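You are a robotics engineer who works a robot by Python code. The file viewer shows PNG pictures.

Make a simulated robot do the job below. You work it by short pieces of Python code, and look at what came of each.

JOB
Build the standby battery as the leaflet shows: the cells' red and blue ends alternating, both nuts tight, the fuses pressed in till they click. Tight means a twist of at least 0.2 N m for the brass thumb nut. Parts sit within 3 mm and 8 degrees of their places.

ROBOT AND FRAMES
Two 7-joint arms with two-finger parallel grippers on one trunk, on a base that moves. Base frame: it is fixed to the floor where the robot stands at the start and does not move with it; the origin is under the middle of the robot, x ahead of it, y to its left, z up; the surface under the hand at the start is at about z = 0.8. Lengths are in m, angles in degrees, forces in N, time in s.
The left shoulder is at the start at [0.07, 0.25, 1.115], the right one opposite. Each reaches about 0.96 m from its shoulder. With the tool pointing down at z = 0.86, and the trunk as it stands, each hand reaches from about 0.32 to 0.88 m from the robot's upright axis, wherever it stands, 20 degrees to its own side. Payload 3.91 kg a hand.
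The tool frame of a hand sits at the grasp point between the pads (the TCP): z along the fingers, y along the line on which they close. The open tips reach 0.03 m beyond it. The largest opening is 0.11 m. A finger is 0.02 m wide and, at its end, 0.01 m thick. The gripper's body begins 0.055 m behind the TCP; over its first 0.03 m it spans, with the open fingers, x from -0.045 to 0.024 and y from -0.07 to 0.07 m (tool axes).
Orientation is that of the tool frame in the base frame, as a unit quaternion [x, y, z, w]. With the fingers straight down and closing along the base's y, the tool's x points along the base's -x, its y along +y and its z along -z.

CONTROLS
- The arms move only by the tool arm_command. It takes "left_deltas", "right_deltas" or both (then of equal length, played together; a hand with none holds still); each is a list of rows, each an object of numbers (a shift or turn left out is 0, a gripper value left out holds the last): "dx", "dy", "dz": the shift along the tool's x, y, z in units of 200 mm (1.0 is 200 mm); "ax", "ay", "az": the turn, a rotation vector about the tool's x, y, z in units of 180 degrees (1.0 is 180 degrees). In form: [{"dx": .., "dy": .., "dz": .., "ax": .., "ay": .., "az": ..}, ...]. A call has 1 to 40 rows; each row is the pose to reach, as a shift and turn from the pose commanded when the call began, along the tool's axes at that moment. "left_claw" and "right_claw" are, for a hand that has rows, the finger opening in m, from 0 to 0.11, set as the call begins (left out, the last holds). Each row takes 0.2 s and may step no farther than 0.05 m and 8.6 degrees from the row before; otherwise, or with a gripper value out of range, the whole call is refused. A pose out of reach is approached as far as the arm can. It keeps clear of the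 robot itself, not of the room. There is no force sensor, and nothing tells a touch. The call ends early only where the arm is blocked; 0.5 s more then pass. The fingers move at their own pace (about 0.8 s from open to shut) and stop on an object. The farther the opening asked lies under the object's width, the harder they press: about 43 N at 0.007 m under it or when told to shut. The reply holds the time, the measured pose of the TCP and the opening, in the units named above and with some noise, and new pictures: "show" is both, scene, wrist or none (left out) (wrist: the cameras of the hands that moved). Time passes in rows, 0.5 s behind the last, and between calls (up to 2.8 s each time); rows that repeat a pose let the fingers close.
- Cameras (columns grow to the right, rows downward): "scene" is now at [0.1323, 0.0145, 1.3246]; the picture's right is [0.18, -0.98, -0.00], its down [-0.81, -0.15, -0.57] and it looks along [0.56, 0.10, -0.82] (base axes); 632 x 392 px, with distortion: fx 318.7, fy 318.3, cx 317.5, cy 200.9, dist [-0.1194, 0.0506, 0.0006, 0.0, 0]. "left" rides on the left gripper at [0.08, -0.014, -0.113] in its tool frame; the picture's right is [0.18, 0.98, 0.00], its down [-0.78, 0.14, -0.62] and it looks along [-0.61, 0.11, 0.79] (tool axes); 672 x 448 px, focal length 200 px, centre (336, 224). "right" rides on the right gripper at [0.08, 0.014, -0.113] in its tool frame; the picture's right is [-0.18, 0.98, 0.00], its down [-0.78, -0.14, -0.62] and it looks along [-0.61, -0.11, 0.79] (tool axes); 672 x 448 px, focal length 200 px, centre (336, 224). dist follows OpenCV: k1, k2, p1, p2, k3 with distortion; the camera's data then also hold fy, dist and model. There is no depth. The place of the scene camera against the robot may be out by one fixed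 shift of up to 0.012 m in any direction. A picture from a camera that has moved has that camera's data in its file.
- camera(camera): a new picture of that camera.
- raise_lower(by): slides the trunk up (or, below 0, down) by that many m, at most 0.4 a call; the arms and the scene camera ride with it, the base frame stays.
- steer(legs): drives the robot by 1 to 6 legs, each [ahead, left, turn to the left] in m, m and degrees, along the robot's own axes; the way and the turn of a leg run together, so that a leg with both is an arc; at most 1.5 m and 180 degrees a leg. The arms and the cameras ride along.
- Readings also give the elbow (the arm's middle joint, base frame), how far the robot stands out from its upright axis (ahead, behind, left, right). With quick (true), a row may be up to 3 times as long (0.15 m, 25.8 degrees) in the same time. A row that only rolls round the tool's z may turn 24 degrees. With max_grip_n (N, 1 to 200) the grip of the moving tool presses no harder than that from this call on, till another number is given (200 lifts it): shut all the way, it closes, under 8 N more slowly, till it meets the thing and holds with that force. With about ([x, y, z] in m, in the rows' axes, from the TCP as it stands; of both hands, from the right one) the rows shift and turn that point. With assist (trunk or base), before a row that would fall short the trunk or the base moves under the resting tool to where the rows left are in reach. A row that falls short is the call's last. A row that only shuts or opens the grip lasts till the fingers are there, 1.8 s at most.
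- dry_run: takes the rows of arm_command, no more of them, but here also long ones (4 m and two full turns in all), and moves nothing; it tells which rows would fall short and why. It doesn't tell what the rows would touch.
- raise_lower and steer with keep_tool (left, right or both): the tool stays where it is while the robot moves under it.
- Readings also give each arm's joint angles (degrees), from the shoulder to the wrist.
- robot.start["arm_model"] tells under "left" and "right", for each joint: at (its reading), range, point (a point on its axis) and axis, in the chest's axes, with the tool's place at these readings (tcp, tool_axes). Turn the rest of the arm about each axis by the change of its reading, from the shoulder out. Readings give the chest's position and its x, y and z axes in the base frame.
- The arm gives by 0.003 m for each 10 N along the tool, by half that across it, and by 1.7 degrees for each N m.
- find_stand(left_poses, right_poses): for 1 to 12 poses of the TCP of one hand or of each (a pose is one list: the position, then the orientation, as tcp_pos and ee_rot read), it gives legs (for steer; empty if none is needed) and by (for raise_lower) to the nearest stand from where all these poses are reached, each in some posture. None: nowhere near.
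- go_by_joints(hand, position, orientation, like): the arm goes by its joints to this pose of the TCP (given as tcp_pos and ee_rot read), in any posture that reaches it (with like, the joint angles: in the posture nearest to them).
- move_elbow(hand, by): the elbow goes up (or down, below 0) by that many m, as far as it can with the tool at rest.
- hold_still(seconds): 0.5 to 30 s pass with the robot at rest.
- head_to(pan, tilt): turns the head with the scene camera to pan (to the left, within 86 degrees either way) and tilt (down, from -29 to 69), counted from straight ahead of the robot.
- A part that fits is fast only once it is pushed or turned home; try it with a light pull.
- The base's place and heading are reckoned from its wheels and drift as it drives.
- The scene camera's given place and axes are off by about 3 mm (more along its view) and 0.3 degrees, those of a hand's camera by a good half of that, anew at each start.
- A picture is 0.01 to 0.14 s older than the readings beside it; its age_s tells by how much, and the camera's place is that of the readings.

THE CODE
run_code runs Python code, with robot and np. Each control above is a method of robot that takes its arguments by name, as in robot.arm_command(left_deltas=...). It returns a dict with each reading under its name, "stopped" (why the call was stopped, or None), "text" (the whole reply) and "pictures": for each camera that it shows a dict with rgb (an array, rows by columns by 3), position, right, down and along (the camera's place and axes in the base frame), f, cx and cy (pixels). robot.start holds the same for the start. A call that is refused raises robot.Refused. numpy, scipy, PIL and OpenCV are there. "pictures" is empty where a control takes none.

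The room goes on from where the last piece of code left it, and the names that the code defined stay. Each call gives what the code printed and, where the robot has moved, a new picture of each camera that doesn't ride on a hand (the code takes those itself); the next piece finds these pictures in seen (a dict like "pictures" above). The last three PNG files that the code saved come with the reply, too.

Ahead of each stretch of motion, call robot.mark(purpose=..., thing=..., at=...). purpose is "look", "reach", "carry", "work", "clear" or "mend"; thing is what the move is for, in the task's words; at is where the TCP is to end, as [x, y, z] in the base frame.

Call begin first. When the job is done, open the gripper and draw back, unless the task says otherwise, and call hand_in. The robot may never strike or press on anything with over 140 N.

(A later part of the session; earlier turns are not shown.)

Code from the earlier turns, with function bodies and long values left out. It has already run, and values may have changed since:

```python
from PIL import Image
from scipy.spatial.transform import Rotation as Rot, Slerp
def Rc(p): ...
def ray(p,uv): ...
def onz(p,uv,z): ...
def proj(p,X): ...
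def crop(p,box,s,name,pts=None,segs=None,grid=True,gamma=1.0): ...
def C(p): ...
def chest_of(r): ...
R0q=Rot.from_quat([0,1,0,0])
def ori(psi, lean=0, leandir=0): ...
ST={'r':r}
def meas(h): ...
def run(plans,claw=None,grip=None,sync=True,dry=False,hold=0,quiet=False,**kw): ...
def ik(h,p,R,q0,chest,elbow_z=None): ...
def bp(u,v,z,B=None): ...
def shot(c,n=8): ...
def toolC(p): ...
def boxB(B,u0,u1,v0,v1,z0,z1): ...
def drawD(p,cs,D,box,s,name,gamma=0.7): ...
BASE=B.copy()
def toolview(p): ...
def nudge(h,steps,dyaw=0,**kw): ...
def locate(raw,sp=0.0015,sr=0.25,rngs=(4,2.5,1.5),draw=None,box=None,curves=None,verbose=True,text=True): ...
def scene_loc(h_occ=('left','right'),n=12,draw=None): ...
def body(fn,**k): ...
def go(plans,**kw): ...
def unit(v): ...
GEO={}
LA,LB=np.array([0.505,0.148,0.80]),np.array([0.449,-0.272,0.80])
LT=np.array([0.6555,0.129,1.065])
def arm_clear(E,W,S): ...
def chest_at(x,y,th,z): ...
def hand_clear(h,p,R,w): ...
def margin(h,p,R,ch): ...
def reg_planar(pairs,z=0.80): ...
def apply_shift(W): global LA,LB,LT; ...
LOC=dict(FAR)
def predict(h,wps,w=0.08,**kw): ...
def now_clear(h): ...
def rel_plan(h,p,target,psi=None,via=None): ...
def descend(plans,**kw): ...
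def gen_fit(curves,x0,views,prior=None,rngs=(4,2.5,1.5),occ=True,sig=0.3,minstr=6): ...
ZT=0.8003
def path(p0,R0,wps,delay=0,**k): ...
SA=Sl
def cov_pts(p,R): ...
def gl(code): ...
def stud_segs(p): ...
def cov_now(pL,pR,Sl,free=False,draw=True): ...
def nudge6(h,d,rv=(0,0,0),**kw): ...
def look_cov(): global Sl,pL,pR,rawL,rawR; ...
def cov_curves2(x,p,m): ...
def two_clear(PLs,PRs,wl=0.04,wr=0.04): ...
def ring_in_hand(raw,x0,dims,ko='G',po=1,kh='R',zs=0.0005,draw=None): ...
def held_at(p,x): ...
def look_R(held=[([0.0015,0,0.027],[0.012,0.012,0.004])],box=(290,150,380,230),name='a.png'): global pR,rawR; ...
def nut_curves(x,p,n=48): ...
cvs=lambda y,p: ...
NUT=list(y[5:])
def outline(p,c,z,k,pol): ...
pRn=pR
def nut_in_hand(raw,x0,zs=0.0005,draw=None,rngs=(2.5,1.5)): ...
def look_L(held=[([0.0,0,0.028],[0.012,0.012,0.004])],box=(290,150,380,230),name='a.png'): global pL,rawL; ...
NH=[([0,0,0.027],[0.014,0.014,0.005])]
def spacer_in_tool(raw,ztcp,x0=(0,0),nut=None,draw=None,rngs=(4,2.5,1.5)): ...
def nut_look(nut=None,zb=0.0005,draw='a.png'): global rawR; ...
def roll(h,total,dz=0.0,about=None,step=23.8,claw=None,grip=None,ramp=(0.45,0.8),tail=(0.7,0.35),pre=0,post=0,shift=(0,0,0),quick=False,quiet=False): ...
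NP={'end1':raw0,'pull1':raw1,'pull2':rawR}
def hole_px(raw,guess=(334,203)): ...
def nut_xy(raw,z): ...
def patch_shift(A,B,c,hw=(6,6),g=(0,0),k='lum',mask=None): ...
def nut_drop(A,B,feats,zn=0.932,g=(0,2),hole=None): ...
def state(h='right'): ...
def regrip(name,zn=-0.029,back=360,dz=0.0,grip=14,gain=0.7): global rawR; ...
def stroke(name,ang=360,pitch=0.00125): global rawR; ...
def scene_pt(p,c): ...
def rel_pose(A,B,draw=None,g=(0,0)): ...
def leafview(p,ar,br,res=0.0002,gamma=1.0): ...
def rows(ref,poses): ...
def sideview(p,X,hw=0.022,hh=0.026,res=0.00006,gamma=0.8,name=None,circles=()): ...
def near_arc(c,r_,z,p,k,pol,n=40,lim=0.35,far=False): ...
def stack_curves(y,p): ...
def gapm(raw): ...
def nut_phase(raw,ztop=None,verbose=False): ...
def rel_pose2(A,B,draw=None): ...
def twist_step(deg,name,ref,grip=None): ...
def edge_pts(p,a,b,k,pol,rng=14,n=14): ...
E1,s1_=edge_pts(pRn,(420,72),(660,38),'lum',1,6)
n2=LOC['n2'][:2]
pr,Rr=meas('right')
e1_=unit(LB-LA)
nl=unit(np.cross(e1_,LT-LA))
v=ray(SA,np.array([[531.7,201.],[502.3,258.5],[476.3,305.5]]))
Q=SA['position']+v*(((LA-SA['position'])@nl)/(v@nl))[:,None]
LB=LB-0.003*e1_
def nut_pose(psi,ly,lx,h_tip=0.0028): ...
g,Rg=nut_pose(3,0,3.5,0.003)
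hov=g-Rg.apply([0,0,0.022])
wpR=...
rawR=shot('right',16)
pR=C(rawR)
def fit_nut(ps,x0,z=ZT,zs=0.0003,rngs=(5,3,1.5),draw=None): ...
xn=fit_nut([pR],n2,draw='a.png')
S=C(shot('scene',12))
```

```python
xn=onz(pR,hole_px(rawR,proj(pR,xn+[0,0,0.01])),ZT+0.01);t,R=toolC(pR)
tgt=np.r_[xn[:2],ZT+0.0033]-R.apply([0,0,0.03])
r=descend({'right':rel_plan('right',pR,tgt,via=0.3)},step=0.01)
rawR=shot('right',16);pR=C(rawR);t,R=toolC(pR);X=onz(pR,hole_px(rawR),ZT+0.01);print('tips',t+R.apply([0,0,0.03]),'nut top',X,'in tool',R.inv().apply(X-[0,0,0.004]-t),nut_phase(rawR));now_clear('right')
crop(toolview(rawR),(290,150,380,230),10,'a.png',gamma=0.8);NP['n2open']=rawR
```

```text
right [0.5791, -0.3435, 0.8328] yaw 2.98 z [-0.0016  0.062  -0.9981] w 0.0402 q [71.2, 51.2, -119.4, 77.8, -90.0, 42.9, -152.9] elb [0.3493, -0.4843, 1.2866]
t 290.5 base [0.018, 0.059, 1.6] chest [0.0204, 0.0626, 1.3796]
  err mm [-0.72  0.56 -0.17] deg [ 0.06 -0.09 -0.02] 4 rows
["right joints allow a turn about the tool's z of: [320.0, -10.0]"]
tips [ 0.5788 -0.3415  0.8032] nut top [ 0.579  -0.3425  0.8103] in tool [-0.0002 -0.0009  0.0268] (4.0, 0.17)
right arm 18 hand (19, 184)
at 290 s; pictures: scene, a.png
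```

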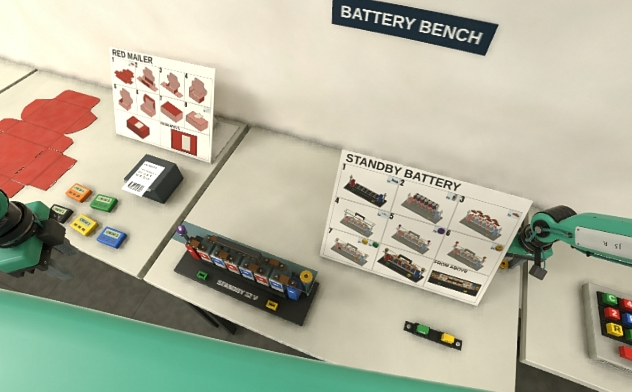

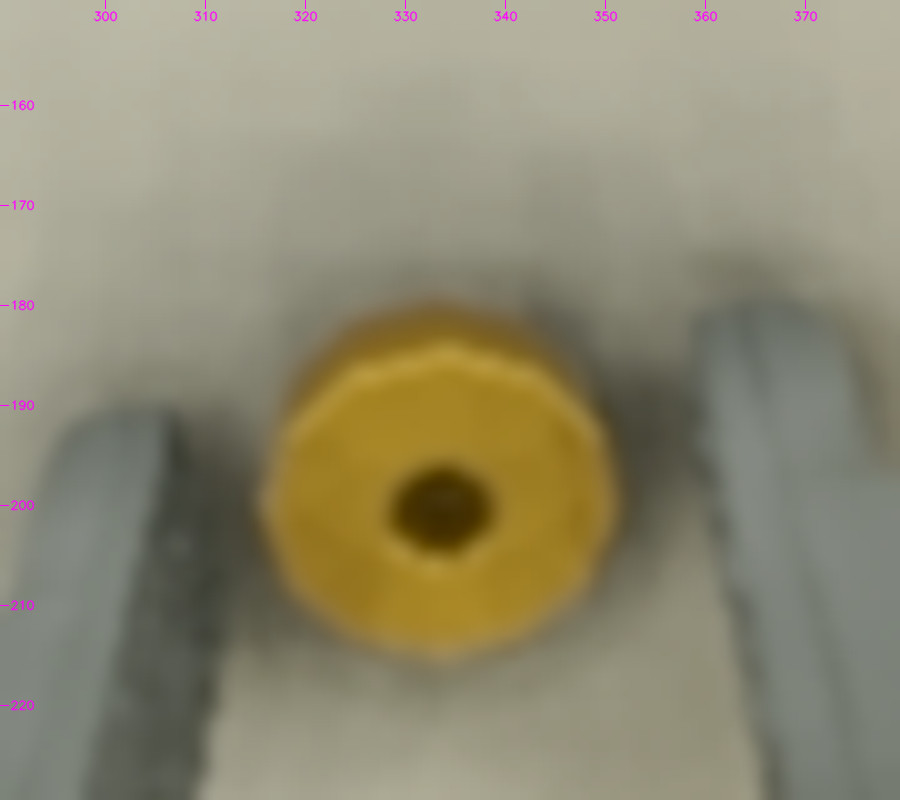

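```python
r=run({'right':[]},claw={'right':0.019},sync=False)
rawR=shot('right',16);NP['n2shut']=rawR;print(hole_px(NP['n2open']),hole_px(rawR),nut_phase(rawR),nut_xy(rawR,-0.033))
crop(toolview(rawR),(290,150,380,230),10,'a.png',gamma=0.8)
zc=ST['r']['chest_pos'][2] if 'chest_pos' in ST['r'] else chest_of(ST['r'])[0][2];print(zc)
TG={'studL':(bp(0,.168,0.95),ori(0)),'sockG':(bp(-.06,.10,0.86),ori(-9.6)),'sockY':(bp(-.06,-.10,0.86),ori(-9.6)),'fg':(np.r_[LOC['fg'][:2],0.845],ori(-9.2)),'fy':(np.r_[LOC['fy'][:2],0.845],ori(-9.2))}
for st in ((0.03,0.16,17),(0.03,0.16,24),(0.035,0.19,17),(0.035,0.19,24),(0.04,0.22,12),(0.04,0.22,20),(0.045,0.26,8),(0.045,0.26,15),(0.05,0.30,1.6)):
    ch=chest_at(*st,zc);print(st,{k:tuple(np.round(margin('right',*v,ch))) for k,v in TG.items()})
print({k:v for k,v in ST['r'].items() if 'stand' in k or 'out' in k})
```

```text
right [0.579, -0.3436, 0.8323] yaw 2.98 z [-0.0036  0.0599 -0.9982] w 0.0261 q [71.2, 51.1, -119.4, 77.8, -90.0, 42.9, -152.8] elb [0.347, -0.4806, 1.2877]
t 291.2 base [0.0179, 0.059, 1.6] chest [0.0203, 0.0625, 1.3796]
  err mm [-0.82  0.46 -0.67] deg [-0.06  0.02 -0.02] 1 rows
["right joints allow a turn about the tool's z of: [320.0, -10.0]"]
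[333.7412 200.4319] [334.2761 201.1988] (2.9, 0.16) [-0.0004 -0.0011 -0.033 ]
1.3796
(0.03, 0.16, 17) {'studL': (14.0, 69.0), 'sockG': (20.0, 77.0), 'sockY': (32.0, 110.0), 'fg': (18.0, 123.0), 'fy': (21.0, 122.0)}
(0.03, 0.16, 24) {'studL': (22.0, 76.0), 'sockG': (27.0, 83.0), 'sockY': (30.0, 114.0), 'fg': (16.0, 125.0), 'fy': (12.0, 122.0)}
(0.035, 0.19, 17) {'studL': (18.0, 76.0), 'sockG': (24.0, 84.0), 'sockY': (30.0, 114.0), 'fg': (19.0, 123.0), 'fy': (21.0, 120.0)}
(0.035, 0.19, 24) {'studL': (27.0, 82.0), 'sockG': (31.0, 89.0), 'sockY': (27.0, 117.0), 'fg': (15.0, 124.0), 'fy': (4.0, 121.0)}
(0.04, 0.22, 12) {'studL': (17.0, 78.0), 'sockG': (23.0, 86.0), 'sockY': (30.0, 115.0), 'fg': (23.0, 120.0), 'fy': (26.0, 118.0)}
(0.04, 0.22, 20) {'studL': (26.0, 85.0), 'sockG': (30.0, 91.0), 'sockY': (26.0, 119.0), 'fg': (18.0, 122.0), 'fy': (-2.0, 118.0)}
(0.045, 0.26, 8) {'studL': (19.0, 83.0), 'sockG': (25.0, 90.0), 'sockY': (28.0, 117.0), 'fg': (27.0, 118.0), 'fy': (32.0, 114.0)}
(0.045, 0.26, 15) {'studL': (26.0, 89.0), 'sockG': (31.0, 95.0), 'sockY': (25.0, 120.0), 'fg': (23.0, 119.0), 'fy': (-3.0, 115.0)}
(0.05, 0.3, 1.6) {'studL': (18.0, 85.0), 'sockG': (26.0, 92.0), 'sockY': (27.0, 117.0), 'fg': (33.0, 114.0), 'fy': (39.0, 110.0)}
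{"right joints allow a turn about the tool's z of": [320.0, -10.0], 'stands out': [0.612, 0.29, 0.7, 0.63]}
at 291 s; pictures: scene, a.png
```

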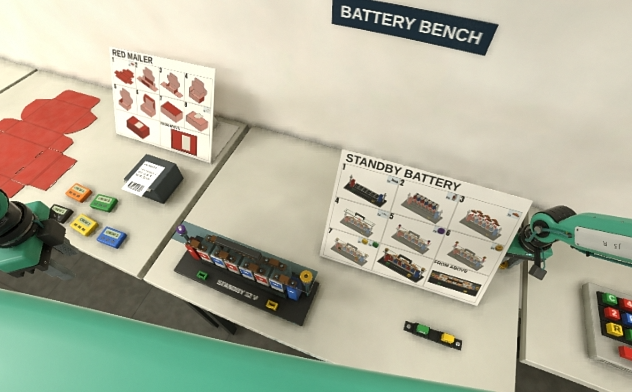

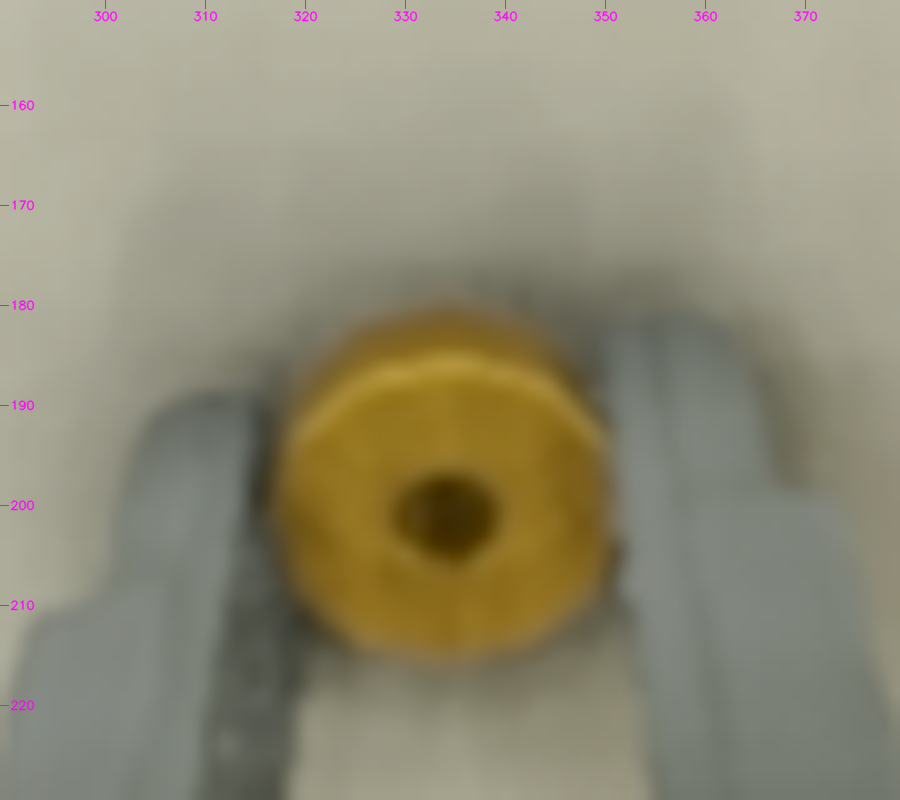

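```python
pr,Rr=meas('right');ax=Rr.apply([0,0,-1]);mid=np.array([0.375,0.03,1.02])
wpR=[(pr+ax*0.025,Rr),(pr+ax*0.025+[-0.015,-0.037,0.025],Rr),(np.array([0.42,-0.385,0.96]),ori(3)),(np.array([0.375,-0.22,1.0]),ori(10)),(mid,ori(45))]
predict('right',wpR,0.026,step=0.045,blend=0.06)
robot.mark(purpose='carry',thing='brass thumb nut',at=[float(v) for v in bp(0,0.168,0.955)])
r=go({'right':wpR},step=0.042,blend=0.06)
rawR=shot('right',16);NP['n2air']=rawR;print(hole_px(rawR),nut_phase(rawR));crop(toolview(rawR),(290,150,380,230),10,'a.png',gamma=0.8)
Sold=scene_loc(n=20);crop(Sold,(100,130,560,380),3,'b.png')
```

```text
[ 0.578 -0.347  0.856] [  74.   53. -119.   80.  -90.   45. -153.] 0 [ 0.34 -0.49  1.3 ] arm 21 hand (21, 184)
[ 0.561 -0.377  0.881] [  76.   59. -120.   85.  -90.   47. -155.] 0 [ 0.32 -0.51  1.32] arm 55 hand (44, 196)
[ 0.525 -0.383  0.903] [  79.   65. -121.   93.  -96.   49. -150.] 0 [ 0.28 -0.54  1.33] arm 78 hand (46, 231)
[ 0.486 -0.384  0.924] [  81.   70. -122.  102. -102.   51. -146.] 0 [ 0.25 -0.55  1.35] arm 107 hand (60, 270)
[ 0.448 -0.381  0.945] [  83.   76. -122.  110. -107.   54. -142.] 0 [ 0.21 -0.57  1.36] arm 140 hand (91, 309)
[ 0.418 -0.358  0.964] [  83.   79. -122.  118. -112.   58. -136.] 0 [ 0.2  -0.57  1.36] arm 163 hand (103, 343)
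[ 0.402 -0.319  0.976] [  83.   77. -122.  124. -115.   60. -130.] 0 [ 0.21 -0.57  1.36] arm 173 hand (107, 365)
[ 0.391 -0.278  0.986] [  83.   73. -121.  128. -117.   63. -124.] 0 [ 0.23 -0.56  1.35] arm 185 hand (117, 383)
[ 0.382 -0.237  0.995] [  83.   68. -120.  132. -119.   65. -117.] 0 [ 0.26 -0.55  1.35] arm 202 hand (129, 399)
[ 0.376 -0.194  1.001] [  82.   62. -119.  134. -120.   68. -113.] 0 [ 0.3  -0.52  1.34] arm 215 hand (140, 411)
[ 0.375 -0.15   1.006] [  82.   54. -118.  134. -119.   69. -112.] 0 [ 0.35 -0.49  1.33] arm 223 hand (147, 420)
[ 0.375 -0.107  1.009] [  81.   46. -117.  133. -118.   71. -111.] 0 [ 0.39 -0.45  1.33] arm 230 hand (153, 425)
[ 0.375 -0.063  1.013] [  81.   38. -115.  131. -116.   72. -112.] 0 [ 0.42 -0.41  1.32] arm 235 hand (158, 429)
[ 0.375 -0.02   1.016] [  81.   31. -114.  129. -114.   74. -114.] 0 [ 0.45 -0.37  1.32] arm 237 hand (164, 434)
[0.375 0.015 1.019] [  81.   25. -112.  126. -112.   74. -116.] 0 [ 0.46 -0.33  1.32] arm 227 hand (169, 438)
[0.375 0.03  1.02 ] [  81.   23. -112.  125. -112.   74. -117.] 0 [ 0.47 -0.31  1.32] arm 224 hand (171, 440)
right [0.3743, 0.0295, 1.0193] yaw 44.67 z [-0.0023  0.0055 -1.    ] w 0.0259 q [81.8, 22.5, -112.7, 125.1, -111.9, 73.5, -116.0] elb [0.4661, -0.3103, 1.3227]
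t 295.1 base [0.0179, 0.059, 1.6] chest [0.0192, 0.0634, 1.3828]
  err mm [-0.7 -0.5 -0.7] deg [ 0.32  0.13 -0.33] 17 rows
["right joints allow a turn about the tool's z of: [310.0, -60.0]"]
[334.2854 201.0912] (4.5, 0.33)
locate [-0.6 -0.4 -0.8] [ 0.1   0.02 -0.12] 121 med 0.23 text [(0.1, 0.1), (-0.3, -0.1), (-0.1, -0.0), (-0.0, -0.0)]
at 295 s; pictures: scene, a.png, b.png
```

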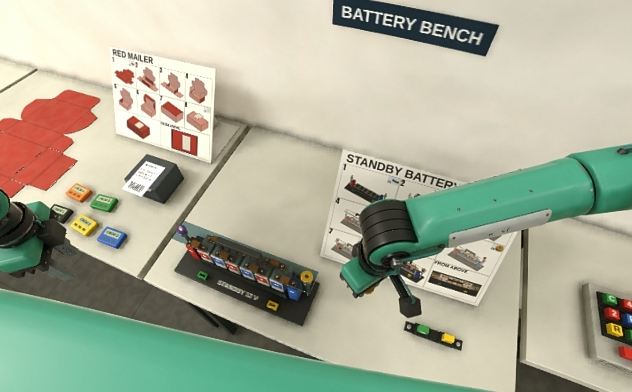

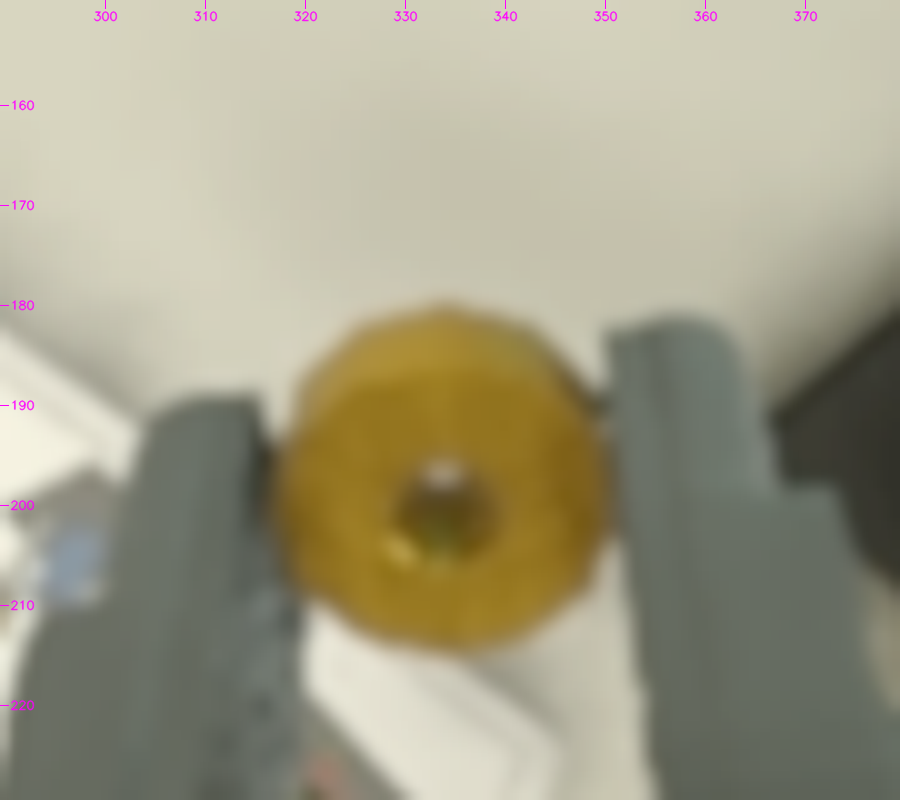

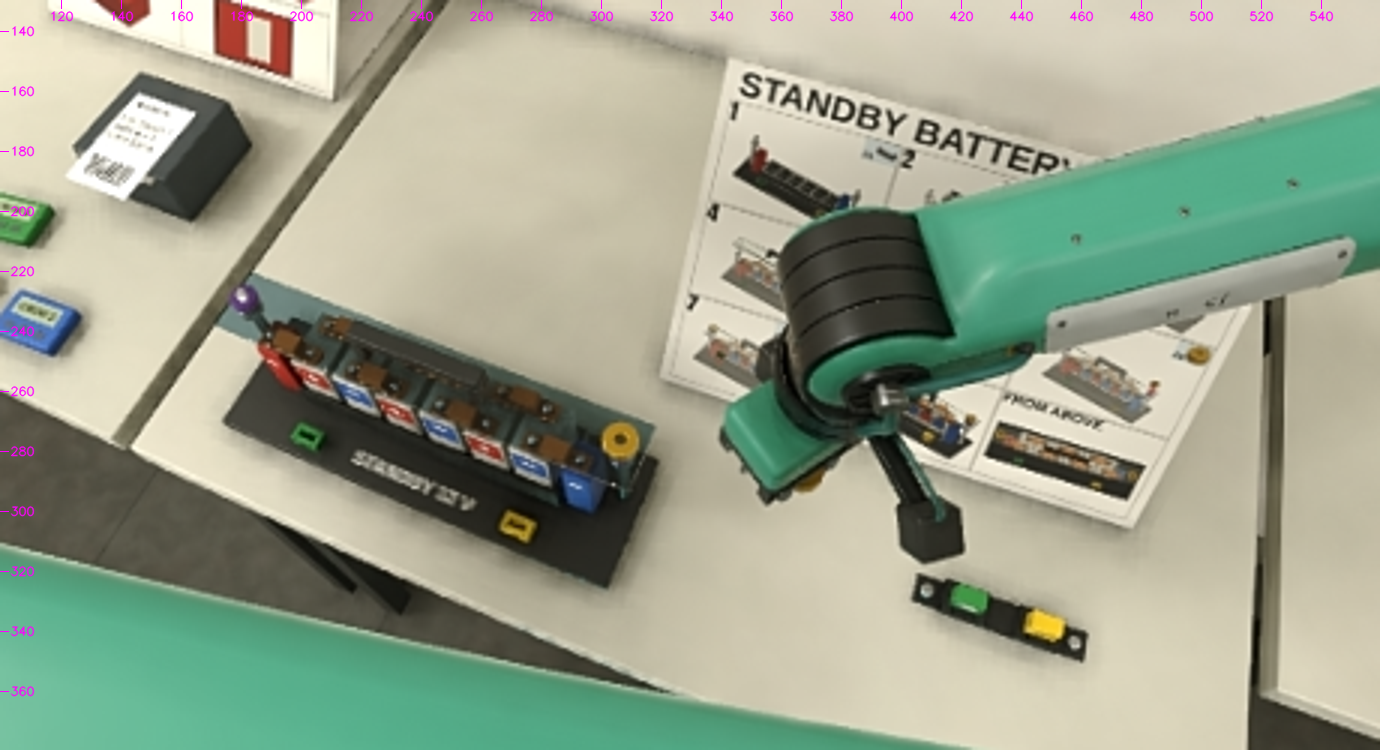

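```python
robot.mark(purpose='carry',thing='brass thumb nut',at=[float(v) for v in bp(0,0.168,0.955)])
r=body('steer',legs=[[0.041,0.141,14.4]]);print(r['stopped'])
Sn=C(shot('scene',16))
pts1=[bp(-0.058,0.03,0),bp(-0.058,-0.02,0),bp(-0.06,0.1,0),bp(-0.06,-0.1,0),bp(-0.076,0.184,0),bp(-0.076,-0.184,0)]
W3=reg_planar([(Sold,Sn,pts1,0.8125)])
crop(Sn,(150,100,632,392),3,'a.png')
```

```text
left [0.1522, 0.771, 1.0798] yaw -45.90 z [-0.0042 -0.0047 -1.    ] w 0.0403 q [73.1, 111.5, -99.0, 132.6, 77.4, -67.8, -38.8] elb [-0.1901, 0.7933, 1.4192]
right [0.3894, 0.2612, 1.0199] yaw 59.08 z [ 0.0035  0.002  -1.    ] w 0.0259 q [81.9, 22.4, -112.9, 125.3, -112.2, 73.7, -115.6] elb [0.5646, -0.0449, 1.3233]
t 297.1 base [0.0346, 0.1999, 16.1] chest [0.0381, 0.204, 1.3801]
None
[0.3697 0.361  0.    ] [ 3.5 -2. ] 0.99
[0.3613 0.3117 0.    ] [ 3.5 -2. ] 0.98
[0.3794 0.4304 0.    ] [ 3.5 -4.5] 0.99
[0.346  0.2332 0.    ] [ 3.5 -4. ] 0.97
[0.3776 0.5158 0.    ] [ 3.5 -1.5] 1.0
[0.3162 0.153  0.    ] [8.  0.5] 0.91
[ 0.0054 -0.0038] 0.25109055566901545 [ 0.3 -0.1  0.5 -0.2 -0.   2.4  0.8  1.8 -0.4 -0.6 -3.3 -2.9]
at 297 s; pictures: scene, a.png
```

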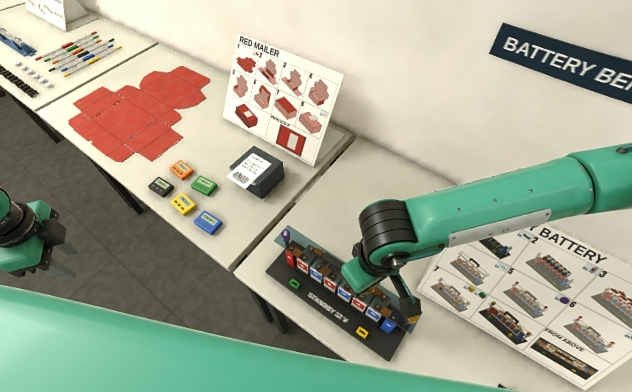

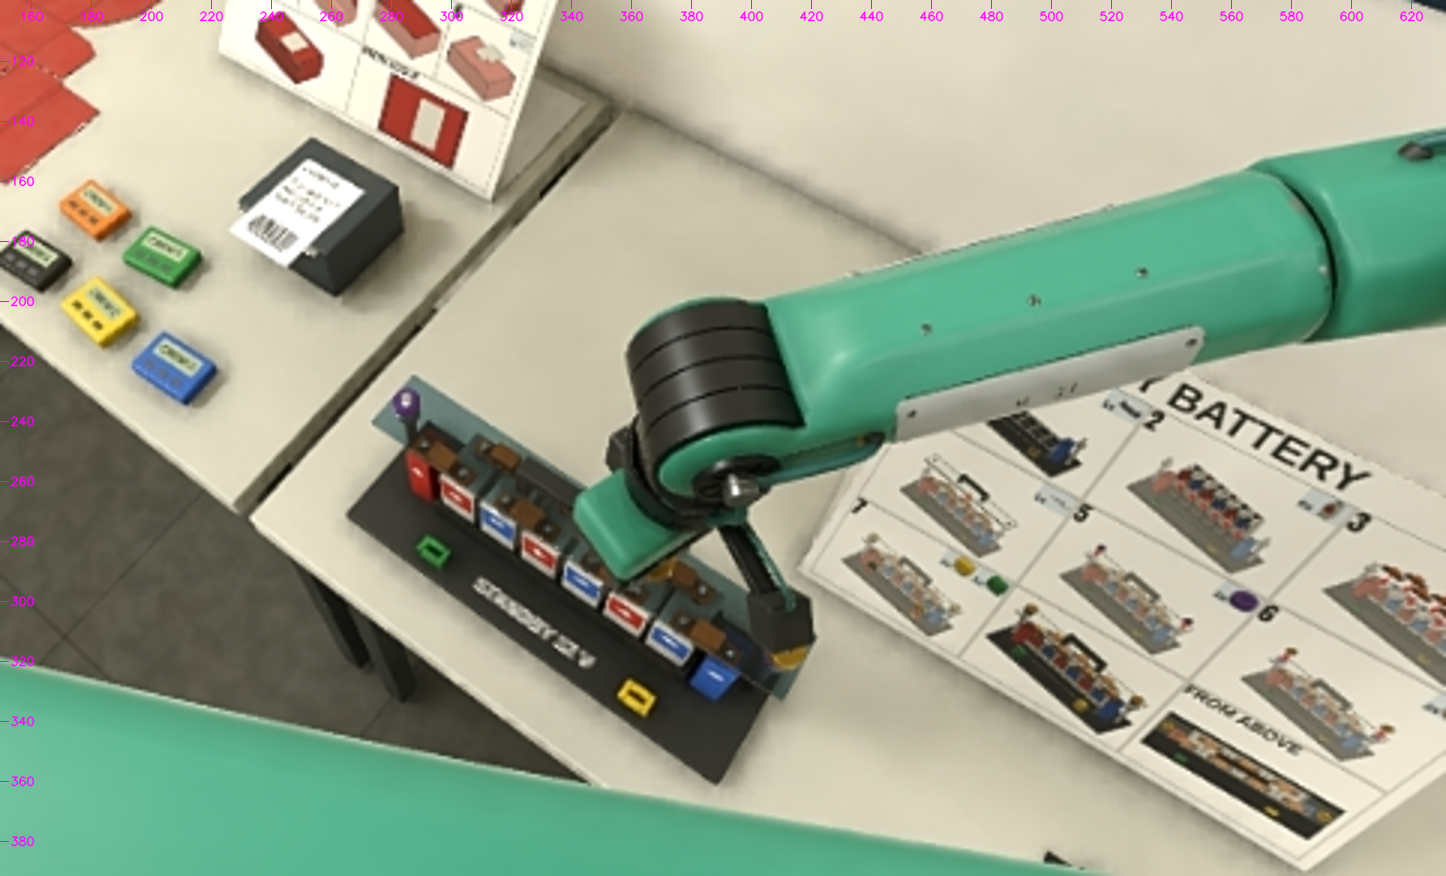

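```python
W3=np.array([0.0035,-0.002,0.0]);apply_shift(W3);Sl=scene_loc(n=16);SB=Sl
PLACED_cov=[boxB(BASE,-.008,.008,-.056,.056,.905,.947)]
pr,Rr=meas('right');tL=bp(0,0.168,0.9245+0.033+0.007)
wpR=[(tL+[-0.008,-0.04,0.04],ori(80)),(tL+[0,0,0.015],ori(85)),(tL,ori(85))]
predict('right',wpR,0.026,step=0.04)
txt=robot.dry_run(right_deltas=rows((pr,Rr),path(pr,Rr,wpR,step=0.04)+[(tL-[0,0,0.012],ori(85-a_)) for a_ in range(0,361,30)]))['text'];print(txt)
ch=chest_of(ST['r']);q=np.array(ST['r']['right_joint angles']);S_=ch[0]+ch[1]@GEO['right']['P'][1]
for p_,R_ in path(pr,Rr,wpR,step=0.04): q,e,el=ik('right',p_,R_,q,ch)
for a_ in range(0,361,10):
    q,e,el=ik('right',tL-[0,0,0.012],ori(85-a_),q,ch)
    if a_%60==0: print(a_,np.round(q),round(e),np.round(el,2),round(1000*arm_clear(el,tL+[0,0,0.18],S_)[0]))
```

```text
locate [-0.2 -0.  -5. ] [ 0.02 -0.12  0.23] 150 med 0.18 text [(0.1, 0.1), (-0.1, -0.1), (-0.1, -0.1), (0.1, 0.1)]
[0.395 0.281 1.018] [  82.   20. -112.  122. -110.   73. -119.] 0 [ 0.57 -0.03  1.32] arm 206 hand (216, 465)
[0.406 0.317 1.015] [  82.   15. -111.  115. -108.   73. -125.] 0 [0.57 0.   1.32] arm 206 hand (231, 460)
[0.417 0.353 1.012] [  82.   11. -110.  109. -105.   73. -132.] 0 [0.56 0.03 1.32] arm 206 hand (249, 456)
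[0.428 0.389 1.009] [  81.    7. -109.  102. -103.   72. -139.] 0 [0.56 0.06 1.31] arm 206 hand (271, 453)
[0.439 0.426 1.006] [  81.    3. -108.   95. -101.   72. -146.] 0 [0.55 0.09 1.31] arm 207 hand (297, 449)
[0.448 0.46  0.995] [  79.   -2. -108.   87. -100.   72. -154.] 0 [0.54 0.12 1.3 ] arm 206 hand (309, 447)
[0.453 0.484 0.978] [  78.   -5. -108.   80. -100.   71. -160.] 0 [0.53 0.14 1.29] arm 202 hand (315, 445)
[0.453 0.485 0.964] [  76.   -6. -109.   79. -100.   70. -160.] 0 [0.52 0.14 1.28] arm 197 hand (311, 445)
every row is in reach
0 [  75.   -6. -110.   78. -101.   70. -161.] 0 [0.52 0.15 1.28] 193
60 [  73.   -5. -106.   78. -105.   73. -101.] 0 [0.52 0.14 1.26] 179
120 [  69.   -4. -101.   78. -109.   77.  -43.] 0 [0.51 0.13 1.23] 164
180 [  64.   -4.  -95.   78. -115.   82.   15.] 0 [0.5  0.12 1.21] 150
240 [  58.   -4.  -88.   78. -122.   87.   72.] 0 [0.48 0.12 1.17] 143
300 [  51.   -4.  -79.   78. -131.   94.  128.] 0 [0.45 0.11 1.13] 148
360 [  34.  -11.  -57.   78. -156.  105.  172.] 0 [0.36 0.13 1.07] 195
at 297 s; pictures: scene
```

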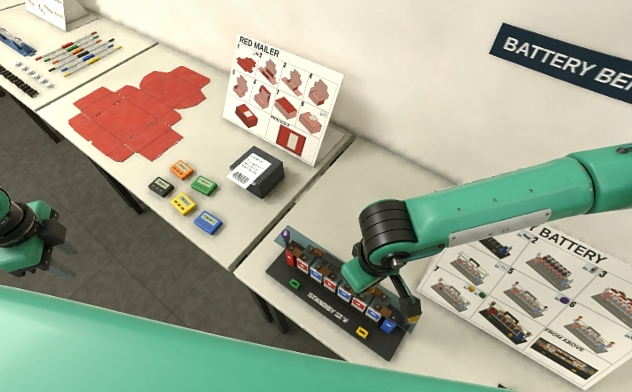

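```python
tL=bp(0,0.168,0.966);wpR=[(tL+[-0.008,-0.04,0.04],ori(82)),(tL+[0,0,0.015],ori(87)),(tL,ori(87))]
r=go({'right':wpR},step=0.04)
rawR=shot('right',24);NP['L_h1']=rawR;HN=nut_xy(rawR,-0.0328);print(HN,hole_px(rawR),nut_phase(rawR))
d=nut_look(nut=HN)
rawR['held']=NH;rawR['occ']=PLACED_cov;pR=locate(rawR,text=True,draw='b.png',box=(220,0,470,250));print(held_at(pR,HN))
```

```text
right [0.4536, 0.4857, 0.9655] yaw 87.00 z [-0.0027  0.0057 -1.    ] w 0.0259 q [77.1, -5.6, -109.6, 80.0, -100.3, 69.7, -161.5] elb [0.5245, 0.1403, 1.2867]
t 299.1 base [0.0346, 0.1996, 16.1] chest [0.0383, 0.2058, 1.3811]
  err mm [ 0.23  0.31 -0.5 ] deg [0.33 0.15 0.  ] 8 rows
["right joints allow a turn about the tool's z of: [360.0, -10.0]"]
[-0.0003 -0.0009 -0.0328] [334.3586 201.1917] (1.9, 0.14)
spacer in tool [ 0.74 -2.21] -56.0 28 0.24
to move (u,v,z) [-1.18  1.29 -7.69] z meas-cmd -0.5
locate [ 0.7 -2.3 -2. ] [-0.03 -0.13  0.16] 82 med 0.21 text []
[0.0018 0.1681 0.9311]
at 299 s; pictures: scene, a.png, b.png
```

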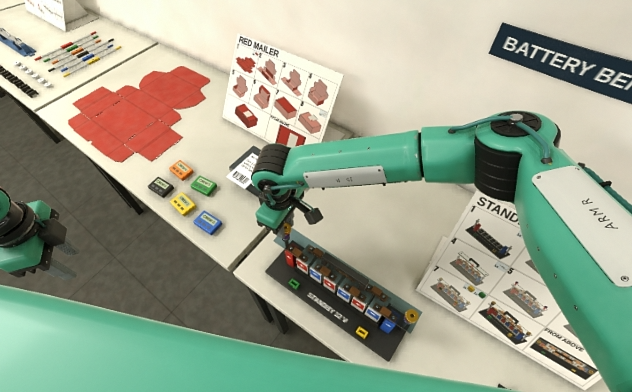

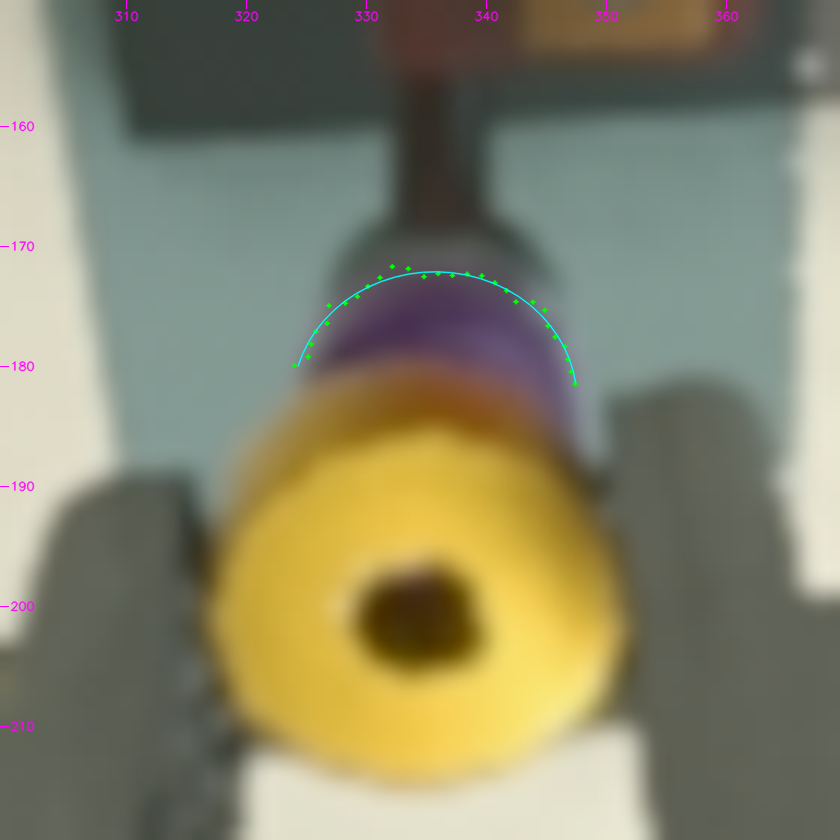

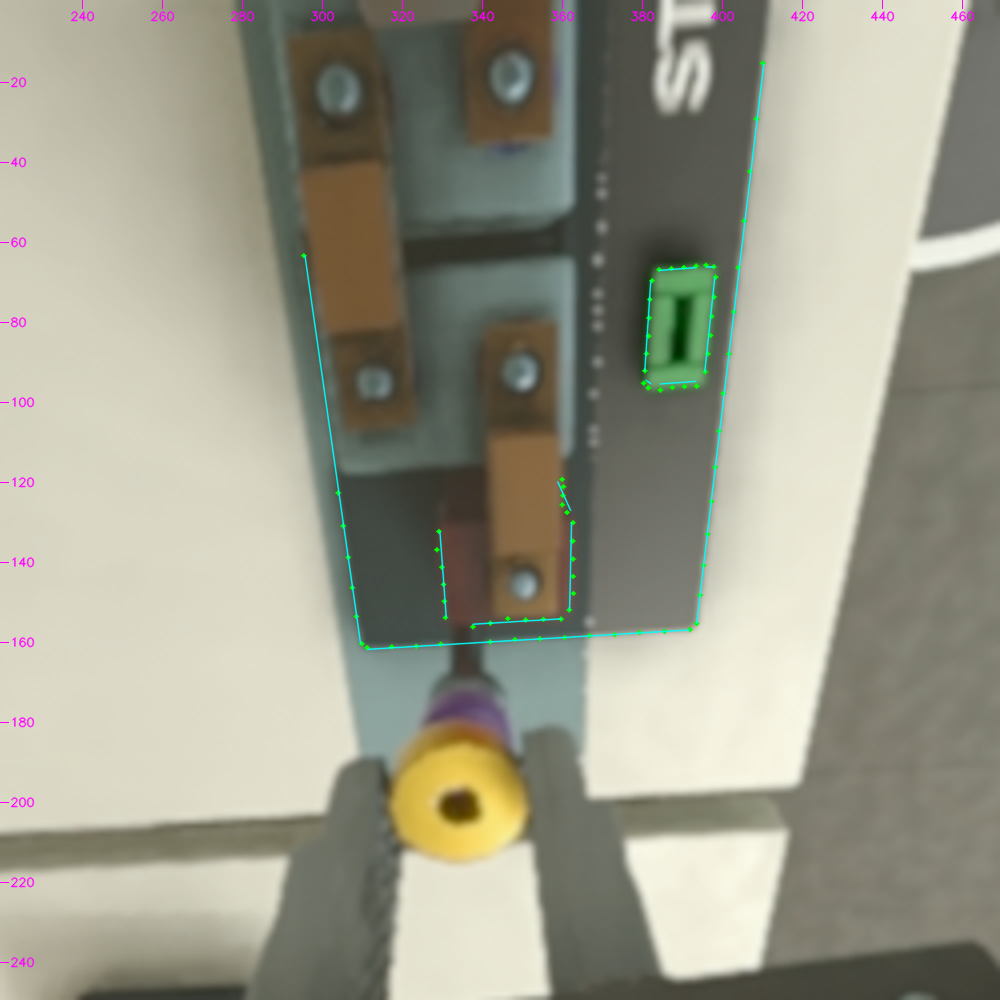

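```python
Sl=scene_loc(n=40);X=bp(*held_at(pR,HN));c=proj(Sl,X).round()
a=np.linspace(0,6.3,40);cir=lambda p,c,r_:proj(p,np.array(c)+np.c_[r_*np.cos(a),r_*np.sin(a),0*a])
im1=crop(Sl,(c[0]-18,c[1]-16,c[0]+18,c[1]+18),18,None,gamma=0.8)
im2=crop(Sl,(c[0]-18,c[1]-16,c[0]+18,c[1]+18),18,None,gamma=0.8,segs=[cir(Sl,X,.0128),cir(Sl,X+[0,0,.01],.0128),cir(Sl,bp(0,.168,.909),.0107),cir(Sl,bp(0,.168,.917),.0107)])
Image.fromarray(np.hstack([im1,im2])).save('a.png')
crop(pR,(300,150,370,220),12,'b.png',gamma=0.8,segs=[cir(pR,bp(0,.168,.909),.0107),cir(pR,bp(0,.168,.917),.0107),cir(pR,bp(0,.168,.898),.0105)]);
```

```text
locate [ 0.7 -0.5 -4.9] [-0.02 -0.08  0.2 ] 140 med 0.21 text [(0.1, 0.1), (-0.2, -0.1), (-0.1, -0.0), (0.2, 0.1)]
at 299 s; pictures: a.png, b.png
```

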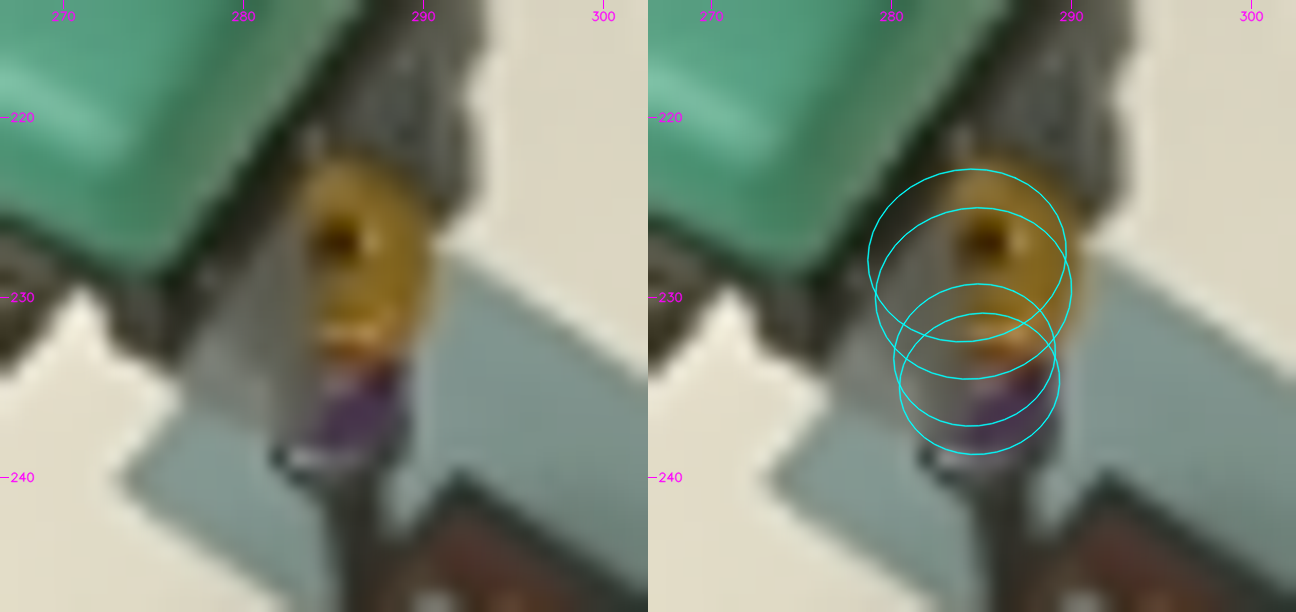

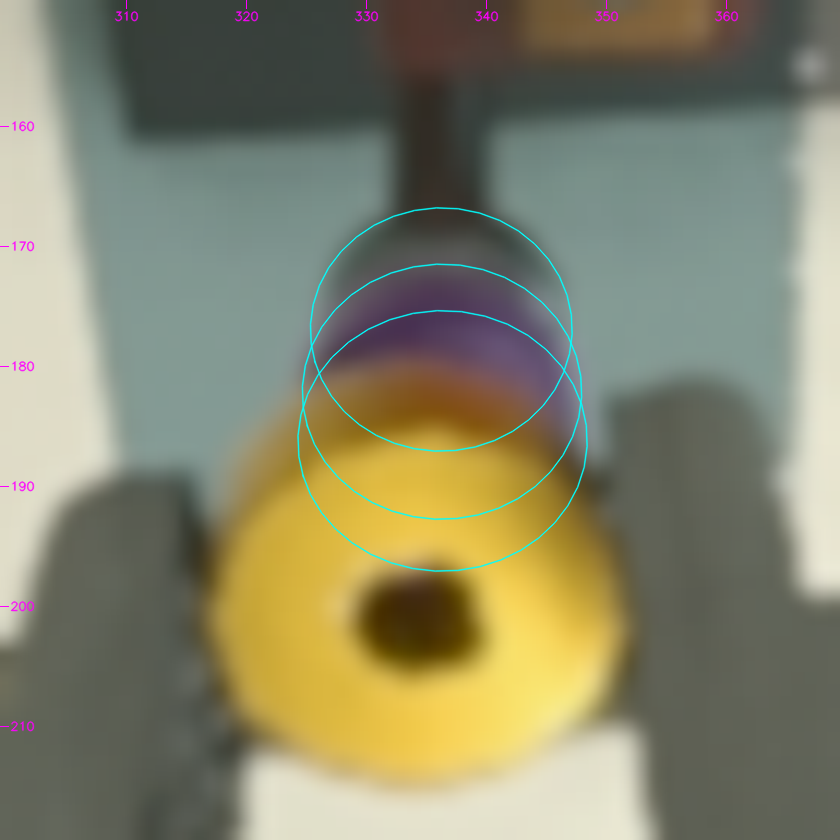

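```python
r=nudge('right',[(-0.0013,0.0023,-0.005)],step=0.004);d=nut_look(nut=HN);NP['L_h2']=rawR;print(hole_px(rawR))
Sl=scene_loc(n=40);c=proj(Sl,bp(0,.168,.925)).round()
im1=crop(Sl,(c[0]-18,c[1]-16,c[0]+18,c[1]+18),18,None,gamma=0.8)
im2=crop(Sl,(c[0]-18,c[1]-16,c[0]+18,c[1]+18),18,None,gamma=0.8,segs=[cir(Sl,bp(0,.168,.928),.0128),cir(Sl,bp(0,.168,.938),.0128),cir(Sl,bp(0,.168,.909),.0107)])
Image.fromarray(np.hstack([im1,im2])).save('b.png')
```

```text
right [0.4535, 0.4877, 0.9617] yaw 87.00 z [-0.0041  0.0044 -1.    ] w 0.0259 q [76.6, -6.0, -109.9, 79.2, -100.5, 69.4, -161.6] elb [0.5244, 0.1449, 1.2841]
t 299.8 base [0.0346, 0.1997, 16.1] chest [0.0382, 0.2063, 1.381]
  err mm [ 1.03 -0.18  0.7 ] deg [0.25 0.24 0.  ] 2 rows
["right joints allow a turn about the tool's z of: [360.0, -10.0]"]
spacer in tool [-1.03 -0.96] -52.2 27 0.11
to move (u,v,z) [ 0.72  0.2  -3.9 ] z meas-cmd 0.7
[334.3618 201.1761]
locate [ 0.8 -0.3 -4.8] [-0.03 -0.06  0.16] 141 med 0.22 text [(0.1, 0.1), (-0.1, -0.1), (-0.0, -0.0), (0.2, 0.2)]
at 300 s; pictures: scene, a.png, b.png
```

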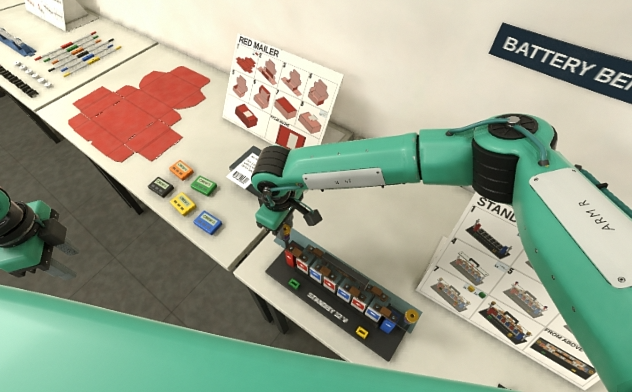

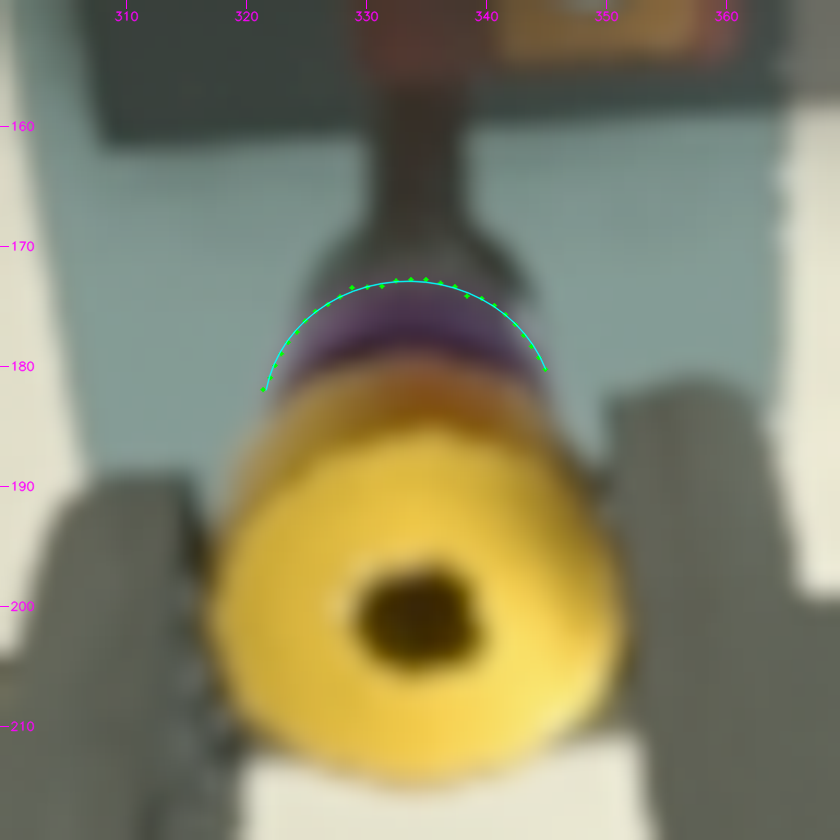

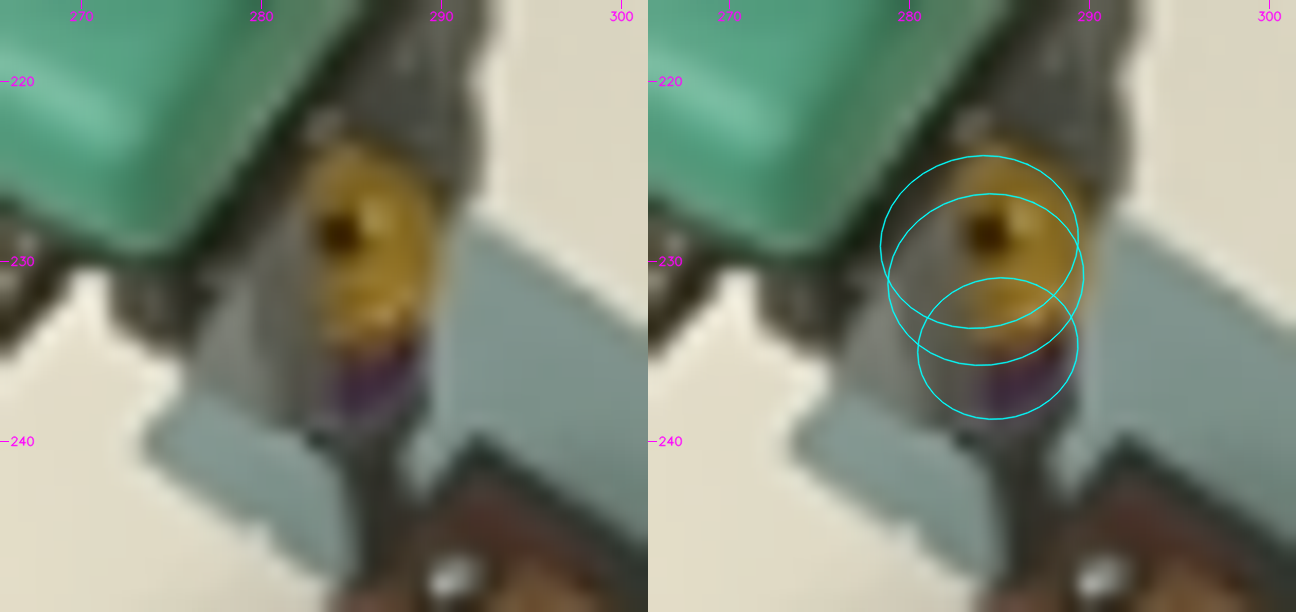

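```python
r=nudge('right',[(0.0006,0.0012,-0.001),(0.0006,0.0012,-0.0078)],step=0.0028);d=nut_look(nut=HN);NP['L_d1']=rawR;print(hole_px(rawR),gapm(rawR),nut_phase(rawR))
```

```text
right [0.4531, 0.4881, 0.9549] yaw 87.00 z [-0.0041  0.0044 -1.    ] w 0.0258 q [76.0, -6.4, -110.1, 78.3, -100.6, 69.1, -162.1] elb [0.5204, 0.1455, 1.2804]
t 301.0 base [0.0346, 0.1996, 16.1] chest [0.038, 0.2054, 1.3812]
  err mm [-0.16 -0.86  1.7 ] deg [0.25 0.24 0.  ] 5 rows
["right joints allow a turn about the tool's z of: [360.0, -10.0]"]
spacer in tool [-1.35  0.65] -45.4 24 0.17
to move (u,v,z) [ 1.24 -1.41  2.89] z meas-cmd 1.7
[334.2313 201.1245] 24.1 (3.2, 0.13)
at 301 s; pictures: scene, a.png
```

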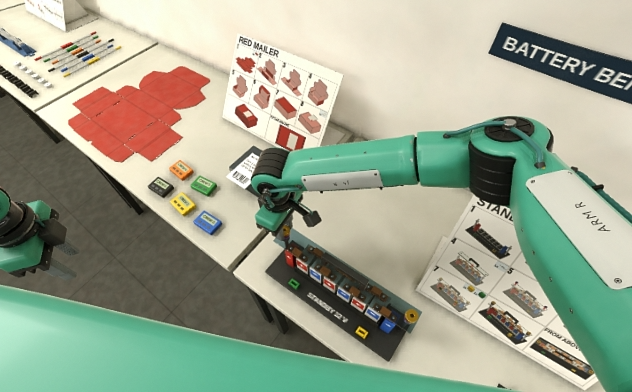

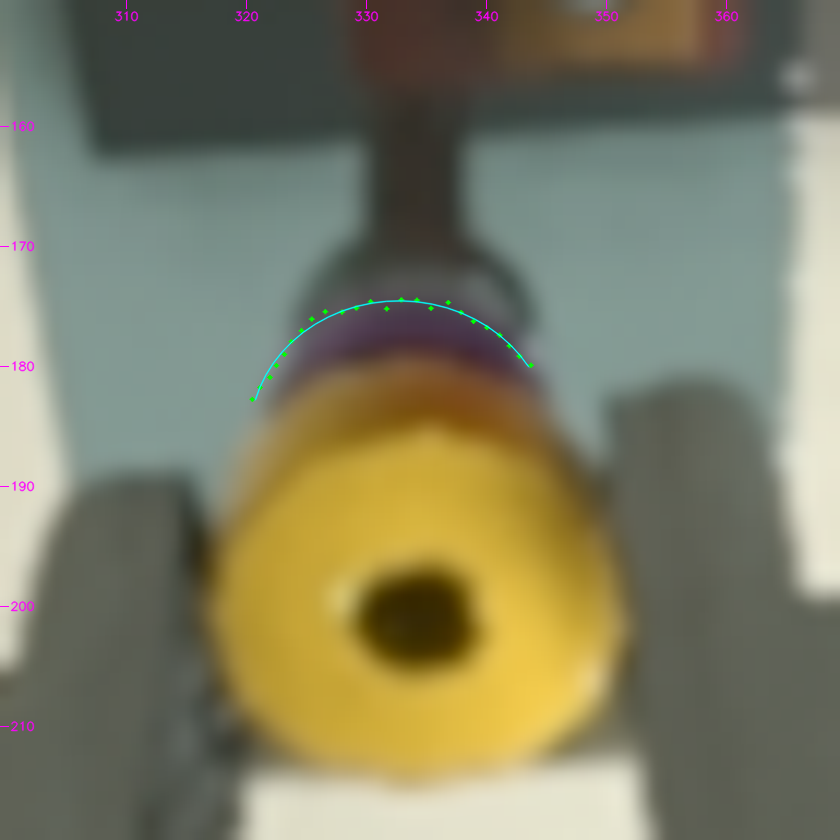

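```python
robot.mark(purpose='work',thing='brass thumb nut',at=[float(v) for v in bp(0,0.168,0.947)])
r=roll('right',325,dz=0.002);rawR=shot('right',16);NP['L_e1']=rawR;print(hole_px(rawR),gapm(rawR),nut_phase(rawR))
Image.fromarray(np.hstack([crop(toolview(NP[k]),(300,140,370,225),8,None,gamma=0.7) for k in ('L_d1','L_e1')])).save('b.png')
```

```text
right [0.4505, 0.4879, 0.9535] yaw 122.36 z [-0.0018  0.001  -1.    ] w 0.0258 q [49.7, -4.7, -77.4, 78.2, -132.6, 94.5, 150.1] elb [0.4541, 0.1137, 1.1294]
t 304.5 base [0.0347, 0.1997, 16.1] chest [0.0371, 0.2067, 1.3801]
  err mm [-2.76 -1.06  2.3 ] deg [0.06 0.1  0.36] 16 rows None
["right joints allow a turn about the tool's z of: [30.0, -330.0]"]
[334.1646 201.4542] 24.7 (4.6, 0.18)
at 304 s; pictures: scene, b.png
```

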